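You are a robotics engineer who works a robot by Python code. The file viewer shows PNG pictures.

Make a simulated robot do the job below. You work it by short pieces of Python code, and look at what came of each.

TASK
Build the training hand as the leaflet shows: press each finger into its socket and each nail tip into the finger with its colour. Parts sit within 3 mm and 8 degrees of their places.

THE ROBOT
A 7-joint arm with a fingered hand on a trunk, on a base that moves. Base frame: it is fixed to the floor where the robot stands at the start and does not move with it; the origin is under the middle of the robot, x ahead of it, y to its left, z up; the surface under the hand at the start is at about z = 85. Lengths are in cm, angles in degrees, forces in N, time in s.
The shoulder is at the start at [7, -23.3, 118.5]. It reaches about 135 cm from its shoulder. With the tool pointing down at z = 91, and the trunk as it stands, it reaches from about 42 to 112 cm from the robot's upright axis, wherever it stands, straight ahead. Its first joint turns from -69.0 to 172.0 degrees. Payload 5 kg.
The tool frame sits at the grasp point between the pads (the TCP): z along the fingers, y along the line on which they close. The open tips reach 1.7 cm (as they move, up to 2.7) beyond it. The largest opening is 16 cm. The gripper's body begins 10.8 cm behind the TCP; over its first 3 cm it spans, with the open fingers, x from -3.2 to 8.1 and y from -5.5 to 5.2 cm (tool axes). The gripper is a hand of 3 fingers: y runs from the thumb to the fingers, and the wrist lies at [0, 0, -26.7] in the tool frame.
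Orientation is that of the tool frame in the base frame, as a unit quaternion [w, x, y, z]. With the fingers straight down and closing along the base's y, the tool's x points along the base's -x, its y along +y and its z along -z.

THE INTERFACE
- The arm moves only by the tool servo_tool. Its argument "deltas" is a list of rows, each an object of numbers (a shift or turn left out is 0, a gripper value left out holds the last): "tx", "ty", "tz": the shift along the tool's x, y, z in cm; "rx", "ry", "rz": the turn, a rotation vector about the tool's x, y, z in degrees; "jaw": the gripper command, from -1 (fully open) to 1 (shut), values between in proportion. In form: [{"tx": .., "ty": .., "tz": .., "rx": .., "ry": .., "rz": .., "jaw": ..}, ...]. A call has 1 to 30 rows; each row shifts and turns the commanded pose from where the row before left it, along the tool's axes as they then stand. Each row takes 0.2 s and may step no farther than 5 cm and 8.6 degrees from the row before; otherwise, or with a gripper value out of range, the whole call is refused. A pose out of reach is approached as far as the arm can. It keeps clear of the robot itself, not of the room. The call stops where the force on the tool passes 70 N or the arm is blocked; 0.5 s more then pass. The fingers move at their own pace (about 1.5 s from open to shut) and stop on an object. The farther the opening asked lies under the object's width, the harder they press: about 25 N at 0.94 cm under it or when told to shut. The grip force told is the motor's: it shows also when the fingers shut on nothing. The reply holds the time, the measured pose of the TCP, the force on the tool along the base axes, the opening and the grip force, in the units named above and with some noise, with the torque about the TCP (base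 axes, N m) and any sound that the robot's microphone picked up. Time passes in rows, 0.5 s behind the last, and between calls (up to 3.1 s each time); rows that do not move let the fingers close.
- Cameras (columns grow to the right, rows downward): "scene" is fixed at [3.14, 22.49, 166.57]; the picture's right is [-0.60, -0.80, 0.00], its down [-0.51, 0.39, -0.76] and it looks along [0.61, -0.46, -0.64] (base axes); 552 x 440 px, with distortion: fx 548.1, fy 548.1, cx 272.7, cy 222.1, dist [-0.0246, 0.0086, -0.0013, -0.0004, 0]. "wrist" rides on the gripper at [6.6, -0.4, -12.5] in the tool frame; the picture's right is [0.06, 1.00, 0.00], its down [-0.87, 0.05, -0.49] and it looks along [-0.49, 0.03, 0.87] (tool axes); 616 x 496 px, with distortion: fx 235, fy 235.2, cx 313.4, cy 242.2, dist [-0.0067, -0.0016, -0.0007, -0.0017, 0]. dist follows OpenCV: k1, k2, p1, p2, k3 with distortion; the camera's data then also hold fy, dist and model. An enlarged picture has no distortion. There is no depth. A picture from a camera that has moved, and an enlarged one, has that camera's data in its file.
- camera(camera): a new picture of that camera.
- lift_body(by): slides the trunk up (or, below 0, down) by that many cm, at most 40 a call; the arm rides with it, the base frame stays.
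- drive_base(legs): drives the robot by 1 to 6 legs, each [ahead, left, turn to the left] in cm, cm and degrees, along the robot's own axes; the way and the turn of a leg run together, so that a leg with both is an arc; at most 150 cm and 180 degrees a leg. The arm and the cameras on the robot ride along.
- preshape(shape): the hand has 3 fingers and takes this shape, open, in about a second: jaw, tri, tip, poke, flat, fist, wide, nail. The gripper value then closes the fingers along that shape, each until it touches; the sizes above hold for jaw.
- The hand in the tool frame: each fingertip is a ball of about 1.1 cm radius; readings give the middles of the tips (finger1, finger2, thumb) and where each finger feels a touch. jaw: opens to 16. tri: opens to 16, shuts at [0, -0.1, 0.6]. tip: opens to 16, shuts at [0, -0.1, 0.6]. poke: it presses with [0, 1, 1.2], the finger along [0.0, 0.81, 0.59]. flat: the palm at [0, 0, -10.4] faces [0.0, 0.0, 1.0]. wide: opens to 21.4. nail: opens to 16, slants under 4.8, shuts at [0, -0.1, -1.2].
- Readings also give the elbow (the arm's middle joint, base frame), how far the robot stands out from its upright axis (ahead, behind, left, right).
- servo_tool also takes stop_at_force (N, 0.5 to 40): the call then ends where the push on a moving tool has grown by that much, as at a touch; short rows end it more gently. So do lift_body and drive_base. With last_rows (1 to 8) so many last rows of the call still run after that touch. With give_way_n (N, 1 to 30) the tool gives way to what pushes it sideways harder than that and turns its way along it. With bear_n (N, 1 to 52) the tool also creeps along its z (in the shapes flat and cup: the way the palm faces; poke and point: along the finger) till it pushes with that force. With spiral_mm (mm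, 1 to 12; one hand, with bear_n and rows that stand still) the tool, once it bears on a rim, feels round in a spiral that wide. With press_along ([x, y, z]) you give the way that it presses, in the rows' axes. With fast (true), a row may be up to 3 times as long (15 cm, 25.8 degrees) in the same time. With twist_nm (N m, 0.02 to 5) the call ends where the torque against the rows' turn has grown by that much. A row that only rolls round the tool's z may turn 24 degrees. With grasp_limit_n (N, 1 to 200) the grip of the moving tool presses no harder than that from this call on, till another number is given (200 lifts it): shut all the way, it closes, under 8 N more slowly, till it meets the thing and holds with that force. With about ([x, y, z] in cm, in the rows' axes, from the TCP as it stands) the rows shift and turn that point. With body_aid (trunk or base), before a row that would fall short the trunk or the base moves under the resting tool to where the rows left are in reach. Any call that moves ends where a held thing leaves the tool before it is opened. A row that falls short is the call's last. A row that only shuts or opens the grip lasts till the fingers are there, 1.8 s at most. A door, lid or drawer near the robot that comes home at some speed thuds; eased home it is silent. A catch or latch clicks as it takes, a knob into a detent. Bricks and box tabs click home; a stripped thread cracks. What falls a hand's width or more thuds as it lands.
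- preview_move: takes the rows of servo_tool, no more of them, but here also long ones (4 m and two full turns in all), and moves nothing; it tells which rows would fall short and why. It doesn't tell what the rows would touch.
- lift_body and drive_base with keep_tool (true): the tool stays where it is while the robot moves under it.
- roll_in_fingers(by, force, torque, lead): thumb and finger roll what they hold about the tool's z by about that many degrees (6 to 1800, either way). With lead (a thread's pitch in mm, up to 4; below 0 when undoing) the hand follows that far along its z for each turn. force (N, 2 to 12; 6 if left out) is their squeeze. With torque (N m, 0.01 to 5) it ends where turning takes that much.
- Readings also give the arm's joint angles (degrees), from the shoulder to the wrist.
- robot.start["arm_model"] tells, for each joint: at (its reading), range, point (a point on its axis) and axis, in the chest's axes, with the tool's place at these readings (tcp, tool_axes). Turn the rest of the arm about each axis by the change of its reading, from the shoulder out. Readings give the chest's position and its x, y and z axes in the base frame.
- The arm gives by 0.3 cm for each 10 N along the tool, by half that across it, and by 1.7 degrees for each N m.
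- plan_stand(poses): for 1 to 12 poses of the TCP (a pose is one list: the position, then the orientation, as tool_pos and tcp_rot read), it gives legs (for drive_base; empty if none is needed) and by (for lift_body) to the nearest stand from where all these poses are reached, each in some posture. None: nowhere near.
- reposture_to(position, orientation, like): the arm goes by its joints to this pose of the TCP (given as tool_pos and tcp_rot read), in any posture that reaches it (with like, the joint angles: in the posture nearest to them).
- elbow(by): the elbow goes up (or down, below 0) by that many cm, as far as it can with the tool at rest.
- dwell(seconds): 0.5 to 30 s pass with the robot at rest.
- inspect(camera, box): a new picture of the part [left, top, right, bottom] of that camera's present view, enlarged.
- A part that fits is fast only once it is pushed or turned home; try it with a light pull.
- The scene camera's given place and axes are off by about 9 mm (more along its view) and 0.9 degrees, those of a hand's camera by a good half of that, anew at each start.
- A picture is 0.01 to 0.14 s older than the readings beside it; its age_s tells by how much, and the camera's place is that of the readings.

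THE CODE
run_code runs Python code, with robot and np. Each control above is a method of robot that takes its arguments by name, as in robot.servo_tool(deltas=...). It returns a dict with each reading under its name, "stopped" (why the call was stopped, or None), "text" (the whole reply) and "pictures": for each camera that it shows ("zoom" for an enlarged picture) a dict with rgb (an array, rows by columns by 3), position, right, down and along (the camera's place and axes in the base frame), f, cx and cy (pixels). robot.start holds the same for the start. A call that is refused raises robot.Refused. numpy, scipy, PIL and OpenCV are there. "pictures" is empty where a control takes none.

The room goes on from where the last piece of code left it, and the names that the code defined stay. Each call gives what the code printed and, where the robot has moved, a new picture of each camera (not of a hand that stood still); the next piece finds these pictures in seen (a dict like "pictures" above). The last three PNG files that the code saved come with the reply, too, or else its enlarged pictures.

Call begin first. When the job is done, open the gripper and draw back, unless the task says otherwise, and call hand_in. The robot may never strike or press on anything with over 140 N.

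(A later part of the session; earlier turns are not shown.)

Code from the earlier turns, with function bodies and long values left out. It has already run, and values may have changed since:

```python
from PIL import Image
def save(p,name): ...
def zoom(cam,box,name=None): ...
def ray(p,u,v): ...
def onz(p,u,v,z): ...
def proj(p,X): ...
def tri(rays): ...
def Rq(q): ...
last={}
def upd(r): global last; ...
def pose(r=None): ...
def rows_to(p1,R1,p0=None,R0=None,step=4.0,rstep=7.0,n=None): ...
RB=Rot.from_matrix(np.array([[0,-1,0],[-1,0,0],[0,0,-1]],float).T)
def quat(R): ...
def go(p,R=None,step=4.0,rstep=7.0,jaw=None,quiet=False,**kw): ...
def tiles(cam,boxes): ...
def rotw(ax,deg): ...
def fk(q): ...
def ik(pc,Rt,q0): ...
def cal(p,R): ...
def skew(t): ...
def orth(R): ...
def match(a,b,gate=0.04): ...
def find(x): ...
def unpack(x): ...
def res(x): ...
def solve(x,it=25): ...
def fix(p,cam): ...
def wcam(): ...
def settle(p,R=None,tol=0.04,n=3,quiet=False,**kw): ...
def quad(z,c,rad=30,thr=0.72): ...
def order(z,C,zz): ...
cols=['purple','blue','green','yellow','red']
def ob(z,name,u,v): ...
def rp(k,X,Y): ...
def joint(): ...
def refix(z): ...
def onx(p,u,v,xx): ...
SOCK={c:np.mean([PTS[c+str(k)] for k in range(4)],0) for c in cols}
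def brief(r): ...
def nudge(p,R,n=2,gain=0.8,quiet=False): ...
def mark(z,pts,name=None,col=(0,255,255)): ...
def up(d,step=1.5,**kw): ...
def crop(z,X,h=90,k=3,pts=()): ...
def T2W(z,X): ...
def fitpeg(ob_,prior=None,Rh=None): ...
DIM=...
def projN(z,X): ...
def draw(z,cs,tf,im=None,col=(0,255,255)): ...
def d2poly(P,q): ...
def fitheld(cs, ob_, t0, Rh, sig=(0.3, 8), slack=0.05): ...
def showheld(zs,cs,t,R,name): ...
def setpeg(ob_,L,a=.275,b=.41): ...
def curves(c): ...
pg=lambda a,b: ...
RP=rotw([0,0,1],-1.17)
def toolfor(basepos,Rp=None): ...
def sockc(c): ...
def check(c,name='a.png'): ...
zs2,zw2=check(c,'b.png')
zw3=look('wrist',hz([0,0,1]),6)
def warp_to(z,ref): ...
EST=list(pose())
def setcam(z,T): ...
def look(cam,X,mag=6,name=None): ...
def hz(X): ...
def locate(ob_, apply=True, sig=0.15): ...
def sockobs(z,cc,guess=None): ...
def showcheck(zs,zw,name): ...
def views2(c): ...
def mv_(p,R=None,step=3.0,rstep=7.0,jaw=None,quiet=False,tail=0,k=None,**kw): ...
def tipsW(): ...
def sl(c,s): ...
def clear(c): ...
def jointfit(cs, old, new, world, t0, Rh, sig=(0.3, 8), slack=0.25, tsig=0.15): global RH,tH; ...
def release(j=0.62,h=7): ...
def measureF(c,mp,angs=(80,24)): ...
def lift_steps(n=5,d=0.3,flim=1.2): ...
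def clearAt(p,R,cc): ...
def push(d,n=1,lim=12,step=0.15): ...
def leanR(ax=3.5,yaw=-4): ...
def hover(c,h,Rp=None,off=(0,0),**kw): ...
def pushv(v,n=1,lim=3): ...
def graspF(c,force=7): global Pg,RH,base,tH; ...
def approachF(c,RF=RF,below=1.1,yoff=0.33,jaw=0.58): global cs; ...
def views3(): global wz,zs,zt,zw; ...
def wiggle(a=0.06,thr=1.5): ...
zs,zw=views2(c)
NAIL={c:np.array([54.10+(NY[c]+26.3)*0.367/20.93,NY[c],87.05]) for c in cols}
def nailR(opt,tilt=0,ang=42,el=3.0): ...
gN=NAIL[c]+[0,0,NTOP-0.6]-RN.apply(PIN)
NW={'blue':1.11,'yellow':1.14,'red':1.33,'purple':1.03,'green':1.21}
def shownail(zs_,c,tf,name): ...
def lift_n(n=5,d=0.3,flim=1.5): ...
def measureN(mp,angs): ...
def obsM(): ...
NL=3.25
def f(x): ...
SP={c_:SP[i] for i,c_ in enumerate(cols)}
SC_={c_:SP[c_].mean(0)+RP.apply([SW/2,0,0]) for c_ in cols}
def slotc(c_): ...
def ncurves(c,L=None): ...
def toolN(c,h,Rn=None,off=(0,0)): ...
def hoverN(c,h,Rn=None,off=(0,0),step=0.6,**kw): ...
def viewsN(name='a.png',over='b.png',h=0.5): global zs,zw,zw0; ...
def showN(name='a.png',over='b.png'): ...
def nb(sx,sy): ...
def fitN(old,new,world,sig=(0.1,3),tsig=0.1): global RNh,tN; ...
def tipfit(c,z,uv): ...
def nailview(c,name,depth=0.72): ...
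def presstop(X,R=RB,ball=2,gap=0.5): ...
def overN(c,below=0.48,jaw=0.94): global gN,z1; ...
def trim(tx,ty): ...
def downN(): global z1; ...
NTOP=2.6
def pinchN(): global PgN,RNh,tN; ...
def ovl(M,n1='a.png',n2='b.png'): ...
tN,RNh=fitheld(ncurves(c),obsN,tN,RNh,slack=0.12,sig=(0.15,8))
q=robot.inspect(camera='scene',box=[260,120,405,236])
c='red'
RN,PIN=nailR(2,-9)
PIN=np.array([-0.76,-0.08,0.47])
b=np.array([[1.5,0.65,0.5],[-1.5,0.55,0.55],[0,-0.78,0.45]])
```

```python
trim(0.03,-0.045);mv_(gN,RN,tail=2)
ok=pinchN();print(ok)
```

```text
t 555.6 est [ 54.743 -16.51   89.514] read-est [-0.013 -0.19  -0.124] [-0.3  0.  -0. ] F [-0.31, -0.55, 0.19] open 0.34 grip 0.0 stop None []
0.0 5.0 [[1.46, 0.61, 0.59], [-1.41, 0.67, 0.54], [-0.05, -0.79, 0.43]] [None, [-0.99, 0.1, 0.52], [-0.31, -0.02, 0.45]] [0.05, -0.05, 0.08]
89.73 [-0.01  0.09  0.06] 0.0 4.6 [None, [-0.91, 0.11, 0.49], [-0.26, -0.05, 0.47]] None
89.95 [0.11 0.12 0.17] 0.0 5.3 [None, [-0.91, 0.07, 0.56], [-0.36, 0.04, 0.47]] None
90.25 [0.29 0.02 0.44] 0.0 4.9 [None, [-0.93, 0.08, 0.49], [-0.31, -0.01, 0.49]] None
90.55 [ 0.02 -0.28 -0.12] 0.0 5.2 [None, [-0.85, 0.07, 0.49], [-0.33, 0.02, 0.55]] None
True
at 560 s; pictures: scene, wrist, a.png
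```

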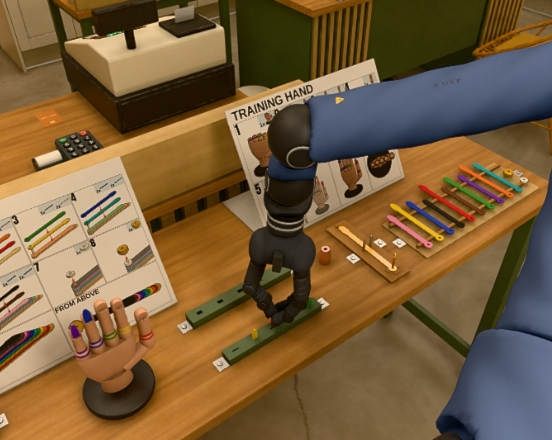

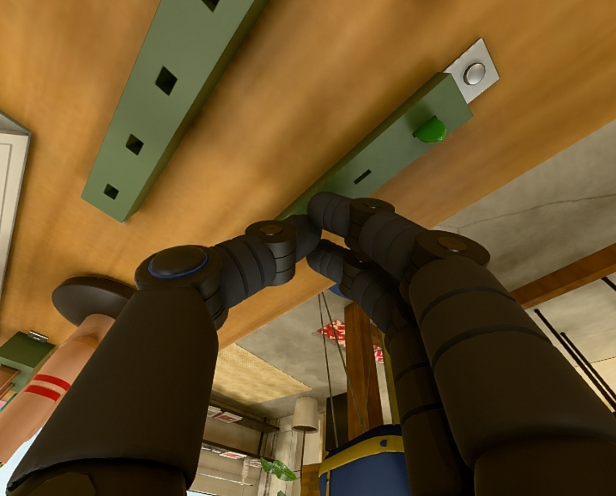

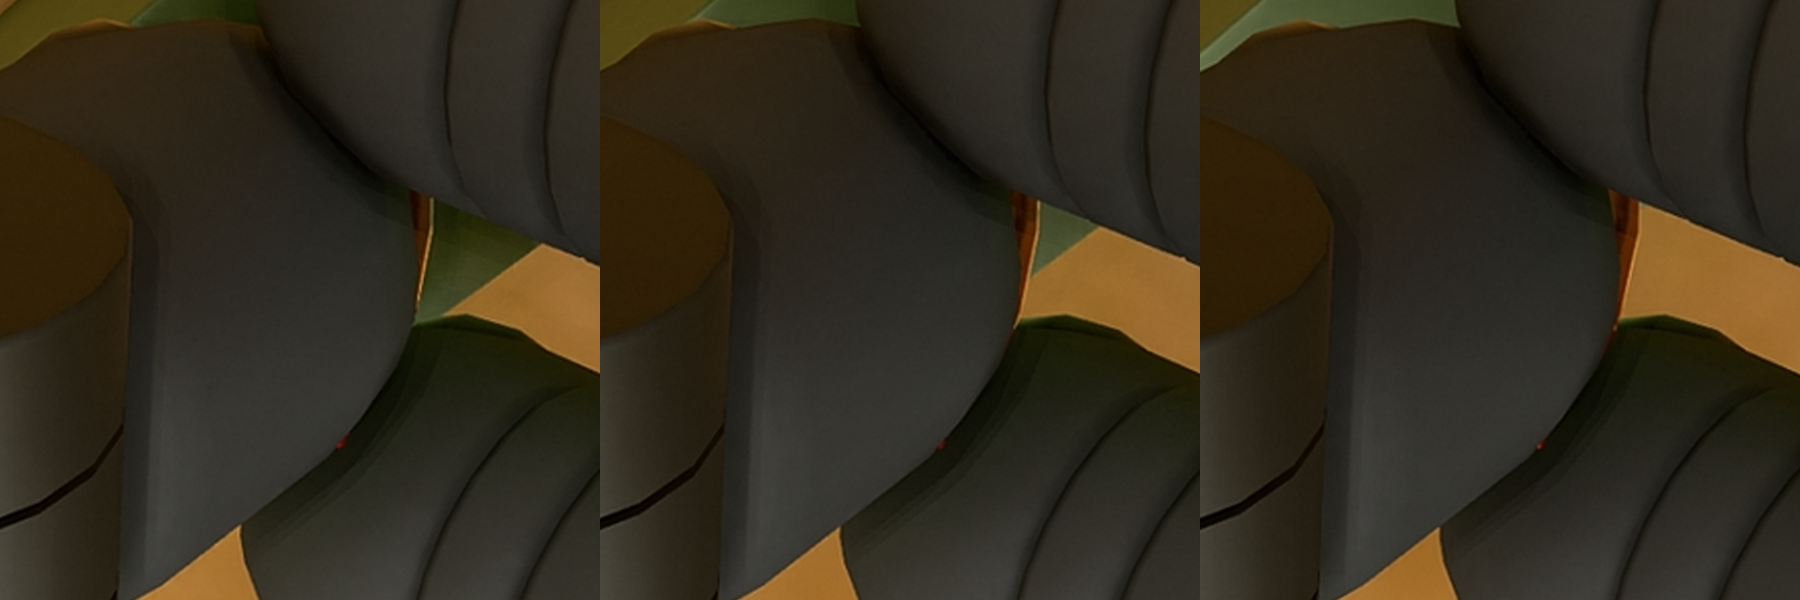

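```python
mv_(EST[0]+[0,0,4],step=1); print(last.get('touch'))
mv_([57,-4,104],step=2); print(last.get('touch'),last['joint angles'])
print([j['range'] for j in robot.start['arm_model']['joints']] if 'joints' in robot.start['arm_model'] else robot.start['arm_model'])
M=measureN([58,-1,108],(75,40,0)); print(last.get('touch'),last['joint angles'])
```

```text
t 561.3 est [ 54.709 -16.57   94.502] read-est [-0.079 -0.14  -0.122] [-0.1  0.  -0. ] F [0.1, -1.2, 0.5] open 0.0 grip 5.0 stop None []
[None, [-0.89, 0.1, 0.44], [-0.29, 0.01, 0.49]]
t 563.3 est [ 56.99   -3.965 103.99 ] read-est [-0.01   0.035 -0.01 ] [-0.2 -0.  -0.1] F [0.2, -1.1, -0.4] open 0.0 grip 4.9 stop None []
[None, [-0.86, 0.08, 0.53], [-0.25, 0.02, 0.49]] [-0.6, 120.5, 6.6, 127.7, -66.2, 32.3, -58.3]
{'at': [4.83, 136.41, 1.61, 109.03, -78.66, 45.49, 22.46], 'range': [[-66.0, 170.0], [-23.0, 147.0], [-147.0, 147.0], [2.0, 144.0], [-84.0, 84.0], [-115.0, 115.0], [-172.0, 172.0]], 'point': [[6.76, -13.9, 0.14], [6.76, -22.69, 0.19], [5.71, -34.24, 12.41], [7.01, -61.12, 41.31], [48.74, -53.22, 38.22], [51.32, -59.49, 31.68], [51.34, -59.54, 26.18]], 'axis': [[0.0, -1.0, 0.0053], [-0.9963, -0.0004, -0.0861], [-0.0624, -0.6857, 0.7252], [-0.0873, 0.7276, 0.6804], [0.2652, -0.6414, 0.7199], [0.9243, 0.3816, -0.0005], [0.0033, -0.0092, -1.0]], 'slides': [False, False, False, False, False, False, False], 'tcp': [51.41, -59.73, 5.0], 'tool_axes': [[-1.0, 0.0005, -0.0033], [0.0005, 1.0, -0.0092], [0.0033, -0.0092, -1.0]]}
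t 567.4 est [ 58.783  -0.738 108.367] read-est [-0.003 -0.002  0.023] [-0.   0.3 -0.1] F [-0.05, 0.12, 0.04] open 0.0 grip 4.6 stop None []
t 569.7 est [ 58.773  -1.232 108.382] read-est [-0.023  0.002  0.038] [ 0.1 -0.1 -0.1] F [-0.01, -0.2, -0.26] open 0.0 grip 5.2 stop None []
t 572.0 est [ 58.515  -1.66  108.337] read-est [ 0.055  0.03  -0.007] [-0.1  0.  -0. ] F [0.15, 0.12, 0.09] open 0.0 grip 5.4 stop None []
[None, [-0.92, 0.17, 0.51], [-0.3, 0.01, 0.48]]
[None, [-0.92, 0.17, 0.51], [-0.3, 0.01, 0.48]] [-3.8, 121.8, 14.2, 124.3, -69.0, 36.4, -58.1]
at 572 s; pictures: scene, wrist, a.png, b.png
```

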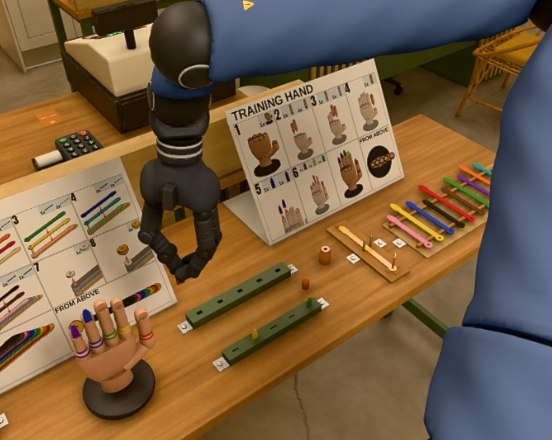

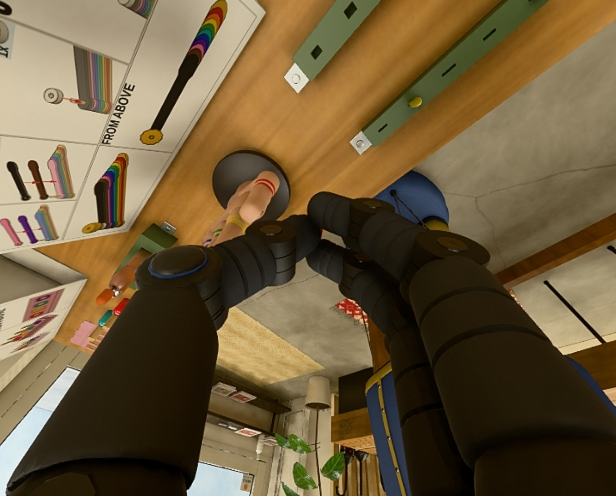

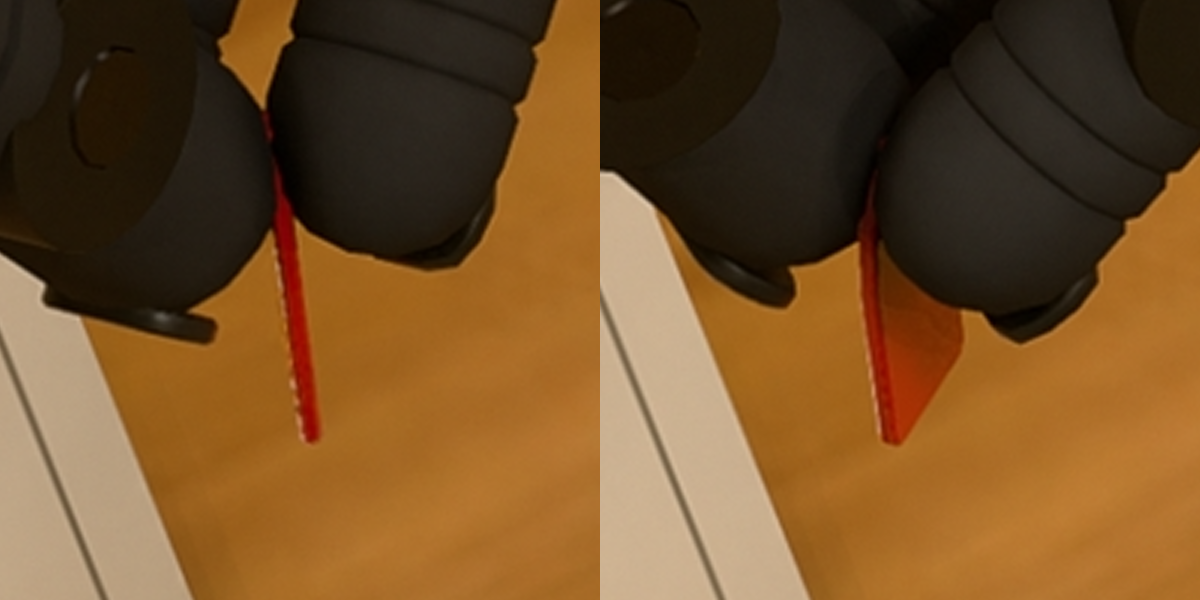

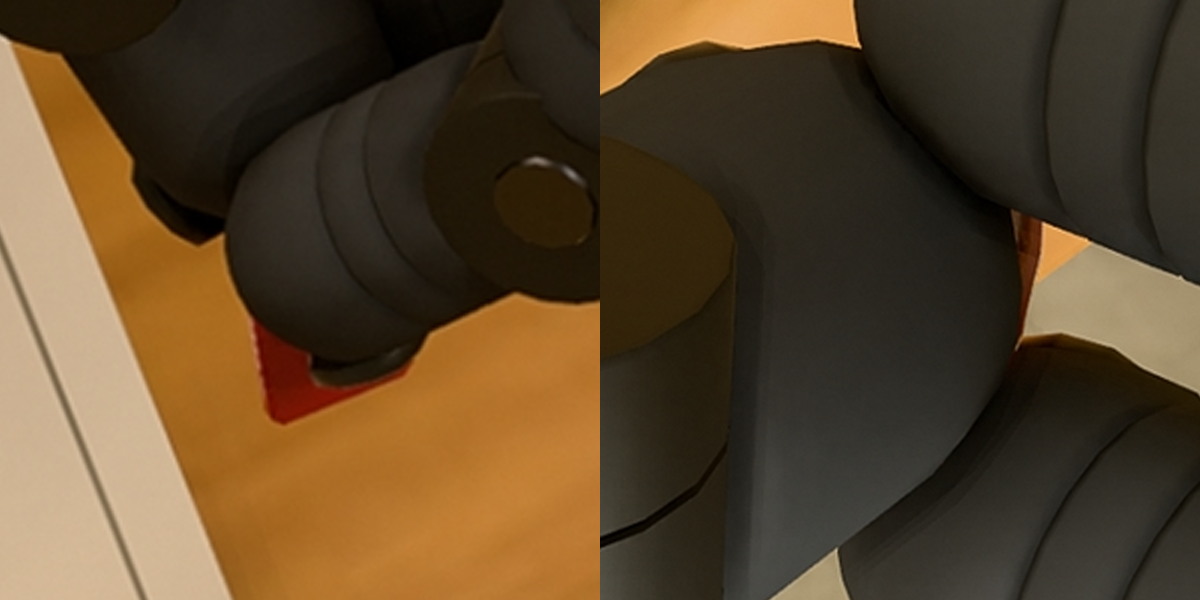

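```python
obsN=[(M[0],nb(-1,1),[(318,442)]),(M[0],nb(1,1),[(305,443)]),(M[0],'f',[(320,432),(304,310),(293,205)]),(M[0],'b',[(299,430),(285,310),(273,232)]),
(M[1],nb(-1,1),[(298,444)]),(M[1],nb(1,1),[(285,442)]),(M[1],nb(-1,-1),[(362,352)]),(M[1],'b',[(279,430),(266,320),(259,235)]),(M[1],'f',[(361,312)]),
(M[2],nb(-1,1),[(283,423)]),(M[2],nb(-1,-1),[(405,376)]),(M[2],'b',[(266,410),(250,325)]),
(M[3],'f',[(442,230),(432,295),(420,345)])]
tN0,RNh0=tN.copy(),RNh
tN,RNh=fitheld(ncurves(c),obsN,tN,RNh,slack=0.1,sig=(0.1,8))
ovl(M)
p,R=toolN(c,0);print(p,np.degrees((R*RN.inv()).as_rotvec()))
for b in [[1.5,0.6,0.53],[-1.5,0.6,0.53],[0,-0.75,0.4]]: print(p+R.apply(b))
print(R.as_matrix())
```

```text
shift [-0.029  0.16  -0.09 ] rot(piece axes) [ 1.2 -1.9 -5.5] sd [0.06 0.02 0.07 1.03 0.44 1.13] rms mm 0.16 slack [ 0.04  0.02  0.03 -0.01  0.01 -0.02  0.02 -0.01  0.01]
{(-1, 1): [324.0, 445.0], (-1, -1): [303.0, 348.0], (1, 1): [310.0, 448.0], (1, -1): [289.0, 350.0]}
{(-1, 1): [298.0, 443.0], (-1, -1): [361.0, 347.0], (1, 1): [285.0, 439.0], (1, -1): [349.0, 343.0]}
{(-1, 1): [278.0, 428.0], (-1, -1): [409.0, 376.0], (1, 1): [273.0, 419.0], (1, -1): [403.0, 367.0]}
{(-1, 1): [270.0, 150.0], (-1, -1): [434.0, 42.0], (1, 1): [257.0, 136.0], (1, -1): [421.0, 28.0]}
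[ 60.627   4.881 102.868] [-1.254  1.939  5.495]
[ 61.235   3.497 102.091]
[ 59.087   5.536 102.567]
[ 61.107   5.474 102.494]
[[ 0.716 -0.691 -0.096]
 [-0.68  -0.722  0.129]
 [-0.158 -0.027 -0.987]]
at 572 s; pictures: a.png, b.png
```

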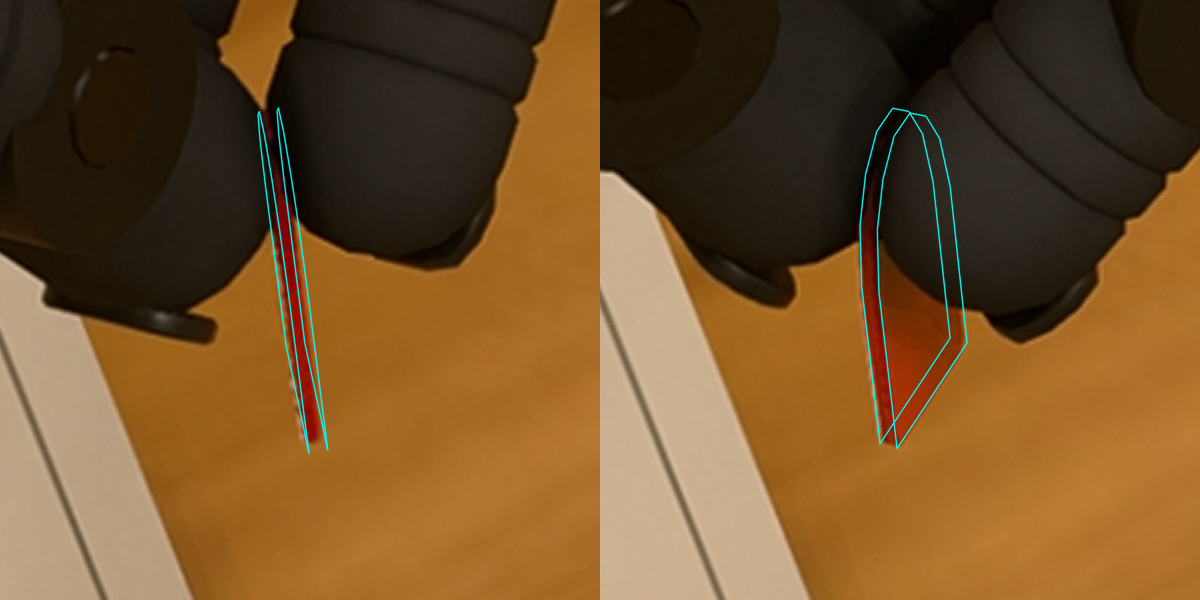

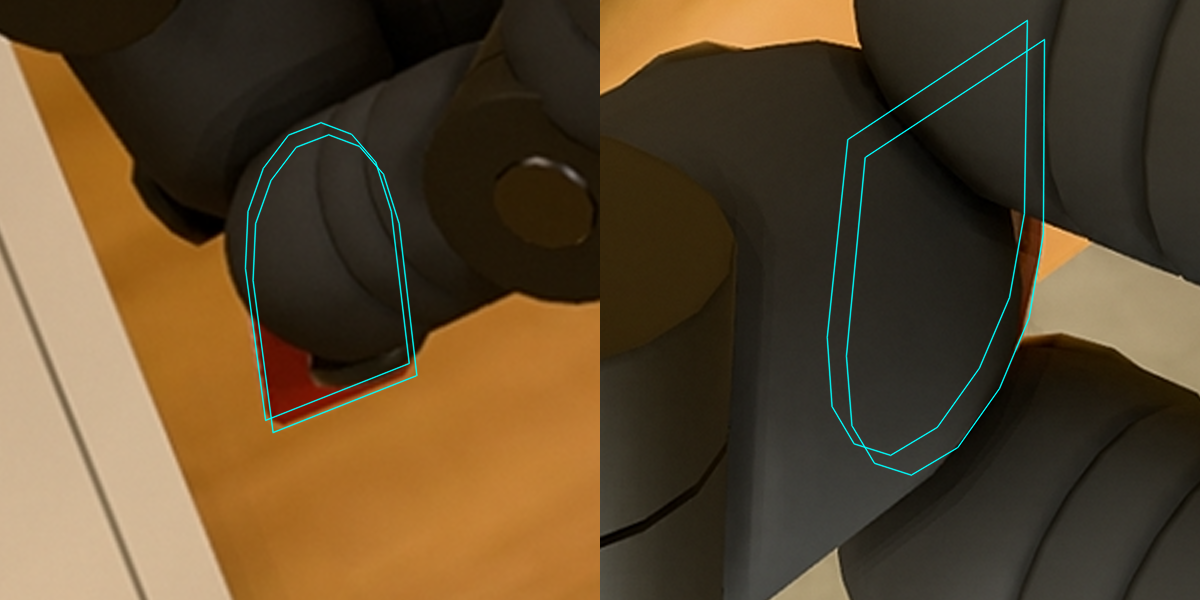

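```python
p,R=toolN(c,7.5,off=(-0.2,0));mv_([p[0],p[1]-4,p[2]],R,step=2);mv_(p,R,step=2)
hoverN(c,4.0,off=(-0.2,0),step=1.0,stop_at_force=2)
hoverN(c,2.0,off=(-0.2,0),stop_at_force=2)
viewsN()
def wview(name='c.png',X=None,mag=3):
    global zw2
    zw2=look('wrist',SC_[c]+[0,1.5,1.5] if X is None else X,mag);im=zw2['rgb'].copy()
    for cc in cols: draw(zw2,slotc(cc),lambda C:C,im,(255,255,0))
    Image.fromarray(np.hstack([zw2['rgb'],im])).save(name)
wview()
```

```text
t 572.9 est [ 60.401   0.854 110.393] read-est [-0.061 -0.064  0.057] [-0.1 -0.1  0.4] F [0.1, -0.3, 0.6] open 0.0 grip 4.8 stop None []
t 573.8 est [ 60.434   4.875 110.354] read-est [ 0.016 -0.015 -0.034] [-0.3 -0.1  0.2] F [0.8, 0.0, 0.5] open 0.0 grip 5.5 stop None []
t 576.0 est [ 60.464   4.857 106.872] read-est [ 0.086 -0.057  0.008] [-0.  -0.1 -0.3] F [0.19, 0.04, 0.15] open 0.0 grip 5.3 stop None []
t 577.6 est [ 60.443   4.836 104.866] read-est [ 0.037 -0.106 -0.006] [ 0.1 -0.1 -0.4] F [-0.2, 0.25, 0.12] open 0.0 grip 5.0 stop None []
nail bottom - slot [-0.181 -0.043  1.997] [ 0.  -0.  -0.1] [None, [-0.91, 0.11, 0.45], [-0.25, 0.03, 0.5]]
at 578 s; pictures: scene, wrist, a.png, b.png, c.png
```

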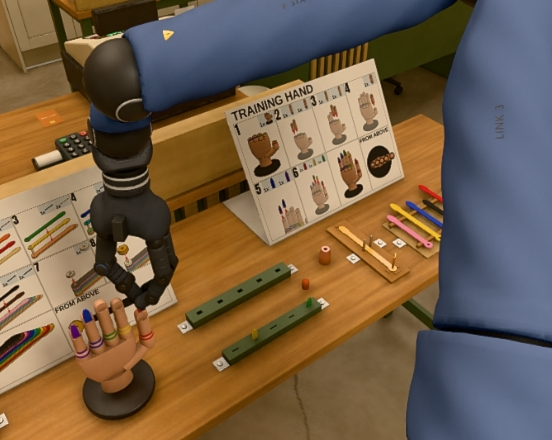

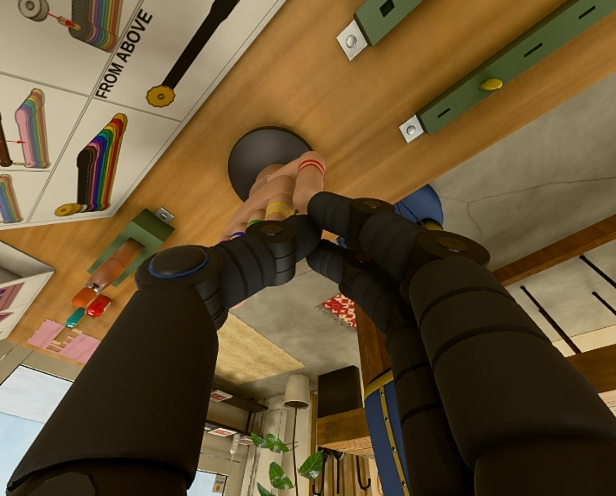

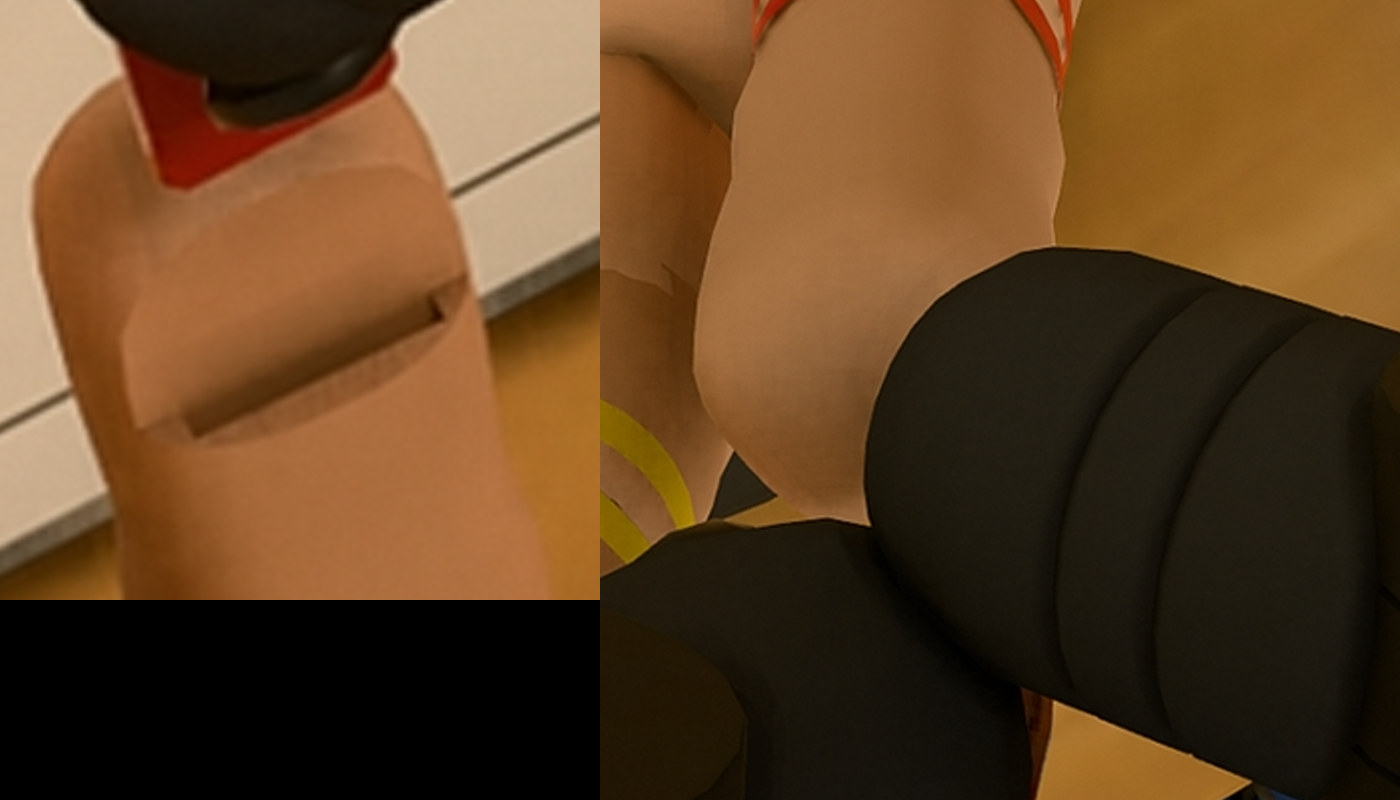

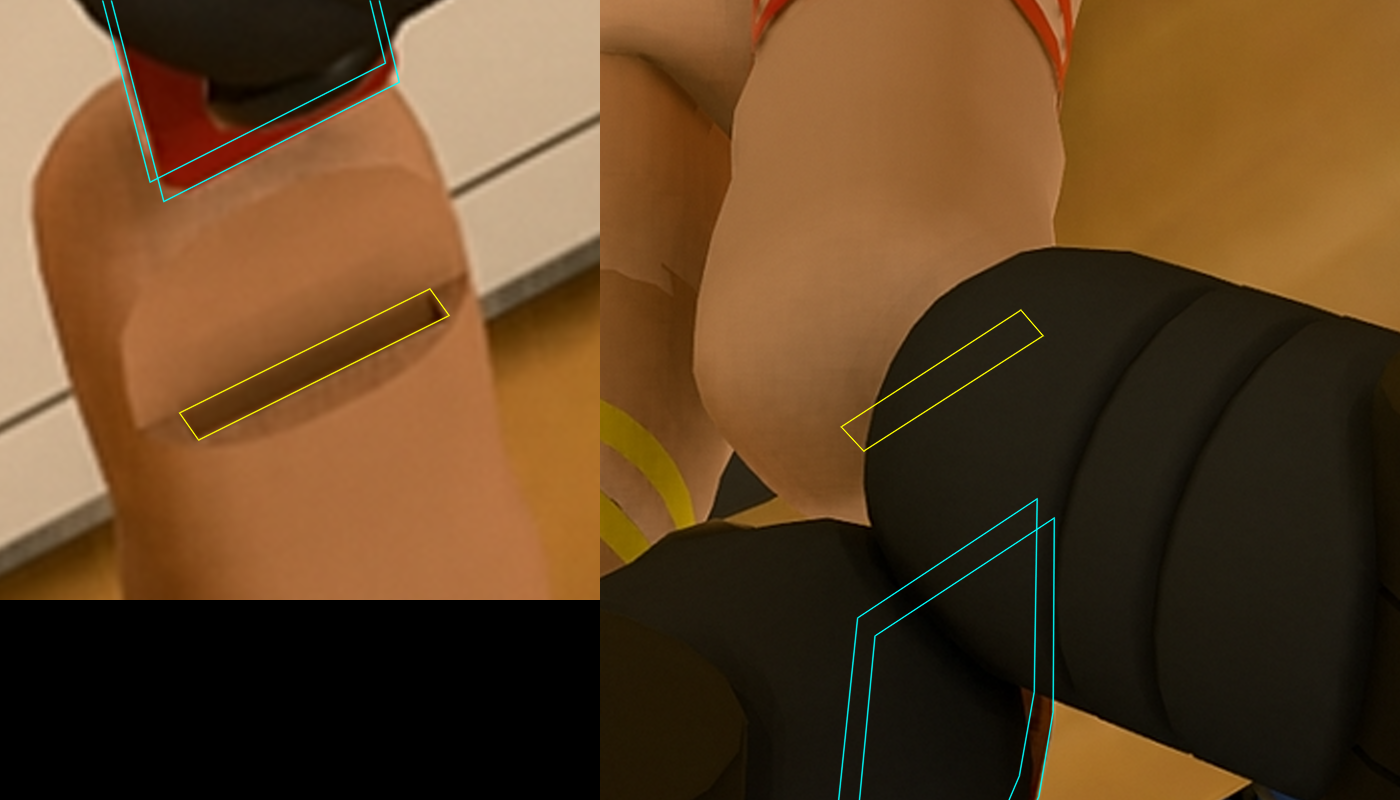

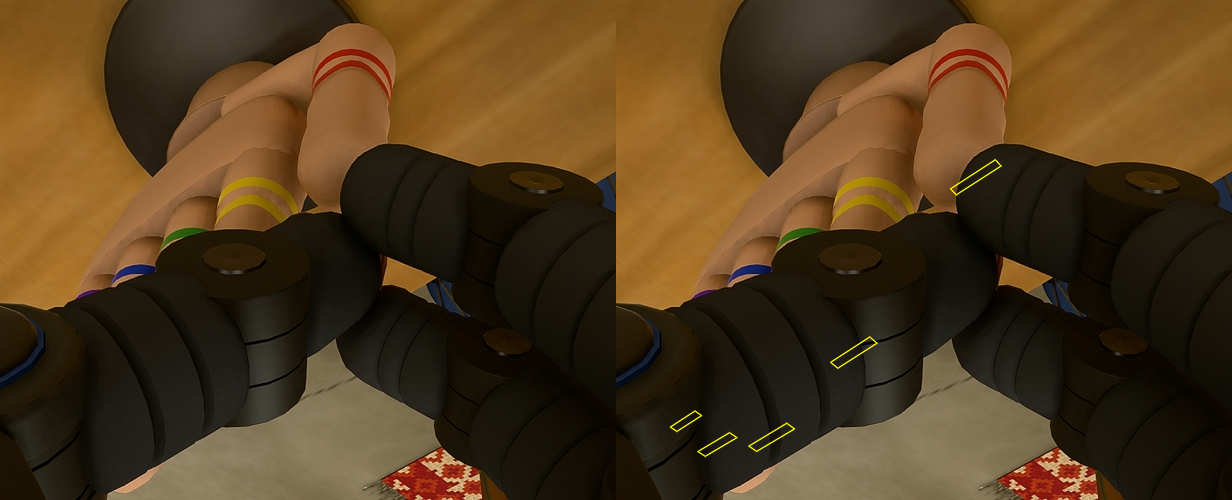

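```python
print(SOCK,SC_)
def cyl(cc,hs=(-0.6,0.0,0.5)):
    t=np.linspace(0,2*np.pi,49);r=DIM[cc]['r']
    return {str(h):np.c_[r*np.cos(t),r*np.sin(t),np.full(49,h)]+SOCK[cc] for h in hs}
def wcyl(name='c.png',cc=None,hs=None):
    cc=cc or c;global zw3
    zw3=look('wrist',SOCK[cc]+[0,0,1.5],6);zw3=crop(zw3,SOCK[cc]+[0,0,1.5],200,2)
    im=draw(zw3,cyl(cc,hs or (-0.6,0,DIM[cc]['hs'])),lambda C:C)
    z=look('scene',SOCK[cc]+[0,0,2],6);z=crop(z,SOCK[cc]+[0,0,2],133,3);im2=draw(z,cyl(cc,hs or (-0.6,0,DIM[cc]['hs'])),lambda C:C)
    Image.fromarray(np.hstack([im,np.pad(im2,((0,2),(0,0),(0,0)))])).save(name)
wcyl()
```

```text
{'purple': array([60.865, 15.428, 99.198]), 'blue': array([60.818, 13.13 , 99.805]), 'green': array([ 60.772,  10.832, 100.014]), 'yellow': array([60.724,  8.534, 99.727]), 'red': array([60.667,  5.4  , 95.845])} {'purple': array([ 60.407,  15.433, 102.822]), 'blue': array([ 60.296,  13.147, 104.724]), 'green': array([ 60.198,  10.841, 105.628]), 'yellow': array([ 60.189,   8.538, 104.426]), 'red': array([59.985,  5.42 , 99.847])}
at 578 s; pictures: c.png
```

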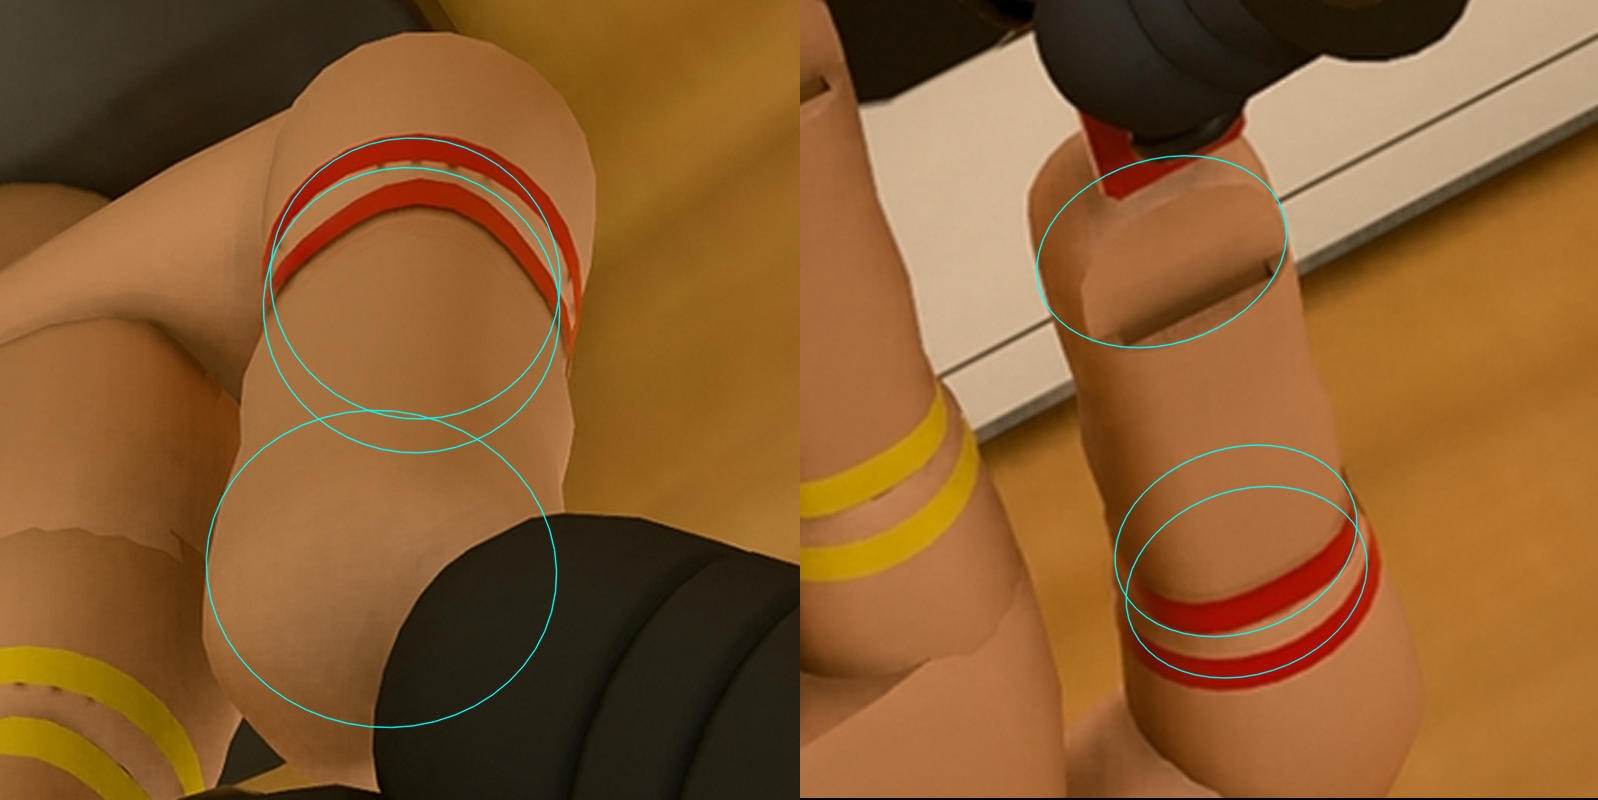

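```python
trim(0,0.035)
hoverN(c,1.1,off=(-0.15,0),stop_at_force=2)
hoverN(c,0.5,off=(-0.1,0),step=0.3,stop_at_force=2)
def sview(name='a.png',h=0.5):
    global zs
    zs=crop(look('scene',SC_[c]+[0,0,h],6),SC_[c]+[0,0,h],60,6);im=draw(zs,ncurves(c),lambda C:T2W(zs,tN+RNh.apply(C)));draw(zs,slotc(c),lambda C:C,im,(255,255,0))
    Image.fromarray(np.hstack([zs['rgb'],im])).save(name)
    print('nail bottom - slot',hz(tN+RNh.apply([0,0,-NL]))-SC_[c],np.degrees((EST[1]*RNh*RP.inv()).as_rotvec()).round(1),last.get('touch'))
    print({k:projN(zs,T2W(zs,tN+RNh.apply(np.array([nb(*k)]))))[0].round(0).tolist() for k in [(-1,1),(-1,-1)]},[projN(zs,np.array(q))[0].round(0).tolist() for q in SP[c]])
sview();wcyl()
```

```text
t 578.8 est [ 60.477   4.881 103.968] read-est [-0.047  0.059 -0.058] [0.  0.  0.2] F [0.04, -0.34, -0.33] open 0.0 grip 5.0 stop None []
t 580.2 est [ 60.527   4.881 103.368] read-est [-0.157  0.079  0.022] [0.  0.  0.2] F [0.14, -0.16, -0.06] open 0.0 grip 5.0 stop None []
nail bottom - slot [-0.101 -0.     0.5  ] [0.  0.  0.1] [None, [-0.93, 0.08, 0.43], [-0.3, -0.09, 0.54]]
{(-1, 1): [248.0, 451.0], (-1, -1): [501.0, 320.0]} [[238.0, 527.0], [538.0, 378.0]]
at 580 s; pictures: scene, wrist, a.png, c.png
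```

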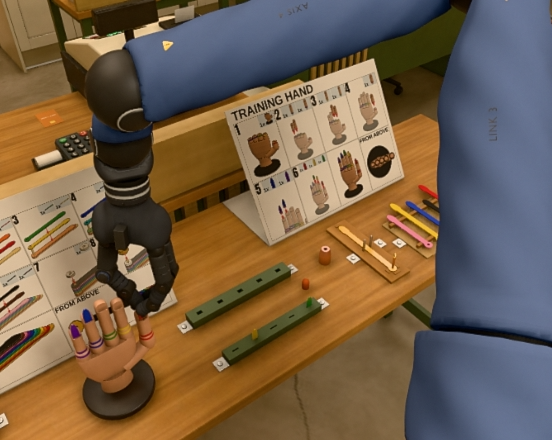

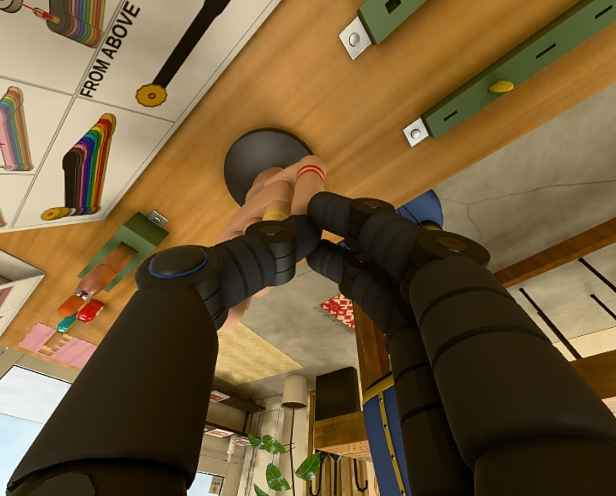

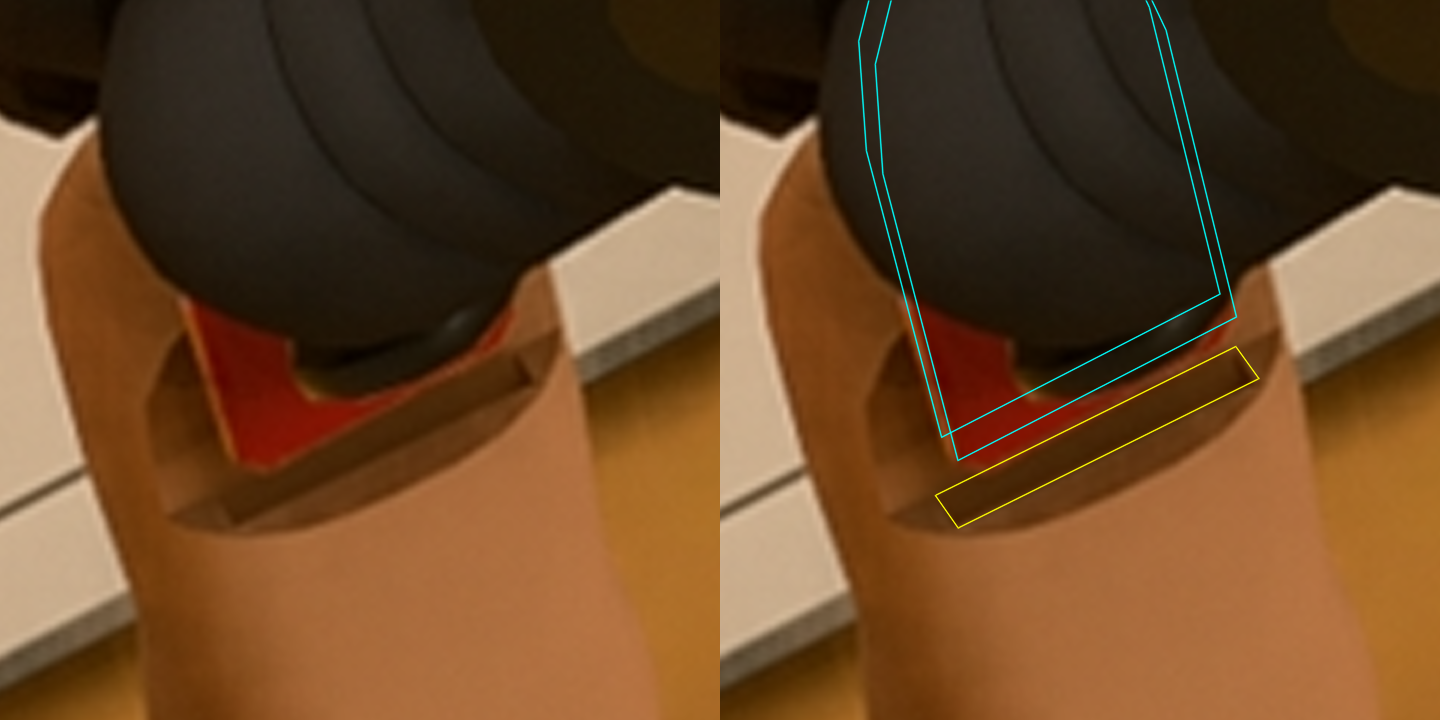

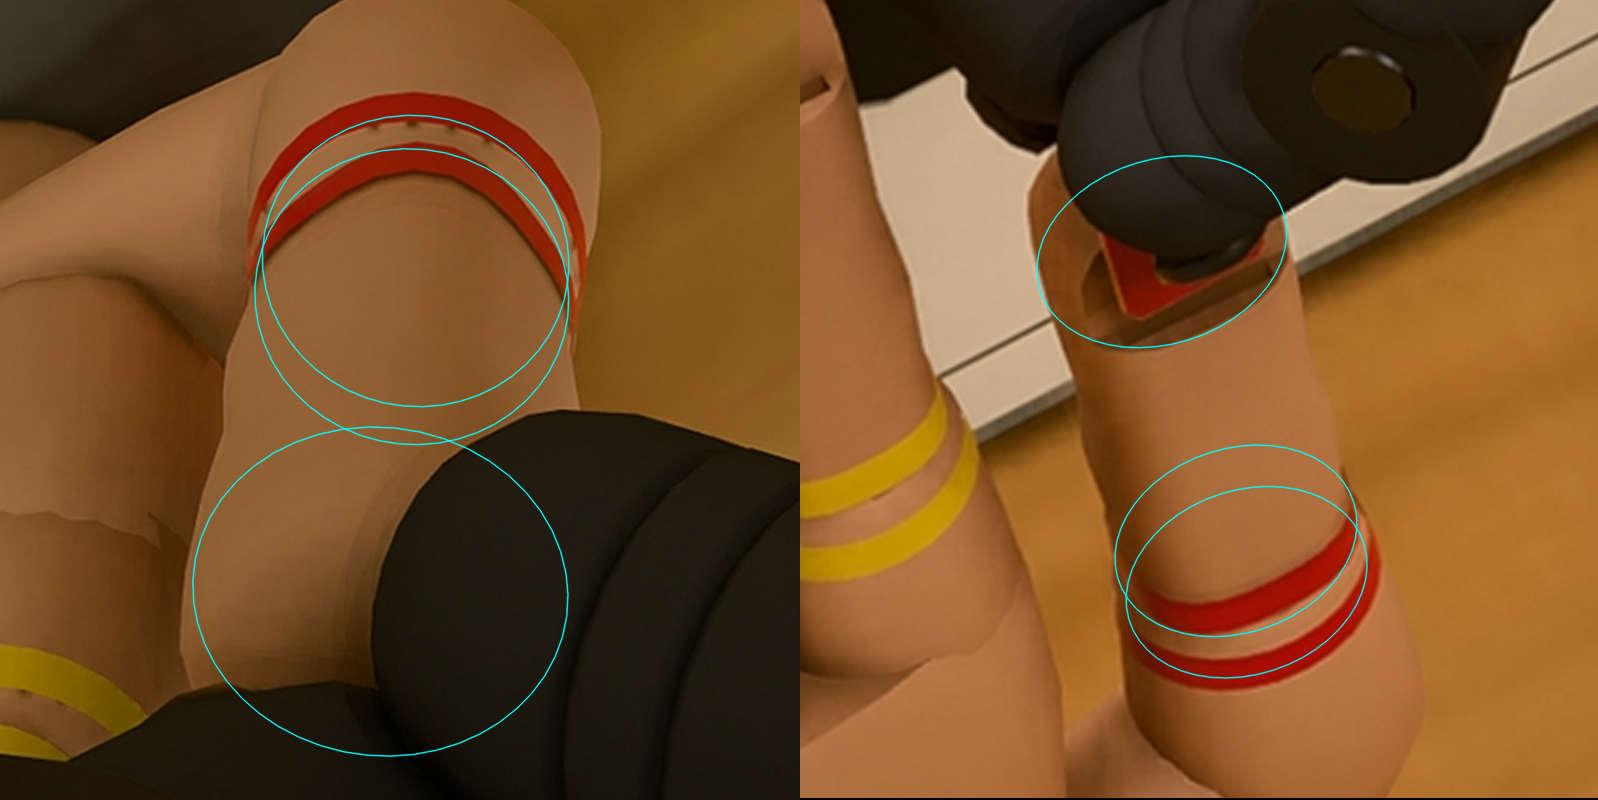

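```python
def wedge(): 
    z=look('wrist',hz(PIN+[0,0,0.8]),6);return crop(z,hz(PIN+[0,0,0.8]),150,2)
e0=wedge()
EST[0]=EST[0]+[-0.10,-0.02,-0.03]
hoverN(c,0.3,off=(-0.02,0),step=0.15,stop_at_force=2)
e1=wedge()
sview();wcyl()
Image.fromarray(np.hstack([z['rgb'][150:450,300:600] for z in (M[3],e0,e1)])).resize((1800,600),Image.BICUBIC).save('b.png')
```

```text
t 581.4 est [ 60.607   4.881 103.168] read-est [-0.107 -0.021 -0.018] [0.  0.  0.2] F [-0.07, 0.33, -0.36] open 0.0 grip 5.2 stop None []
nail bottom - slot [-0.021 -0.     0.3  ] [0.  0.  0.1] [None, [-0.93, 0.2, 0.54], [-0.33, 0.02, 0.45]]
{(-1, 1): [247.0, 469.0], (-1, -1): [500.0, 338.0]} [[238.0, 527.0], [538.0, 378.0]]
at 581 s; pictures: scene, wrist, a.png, c.png, b.png
```

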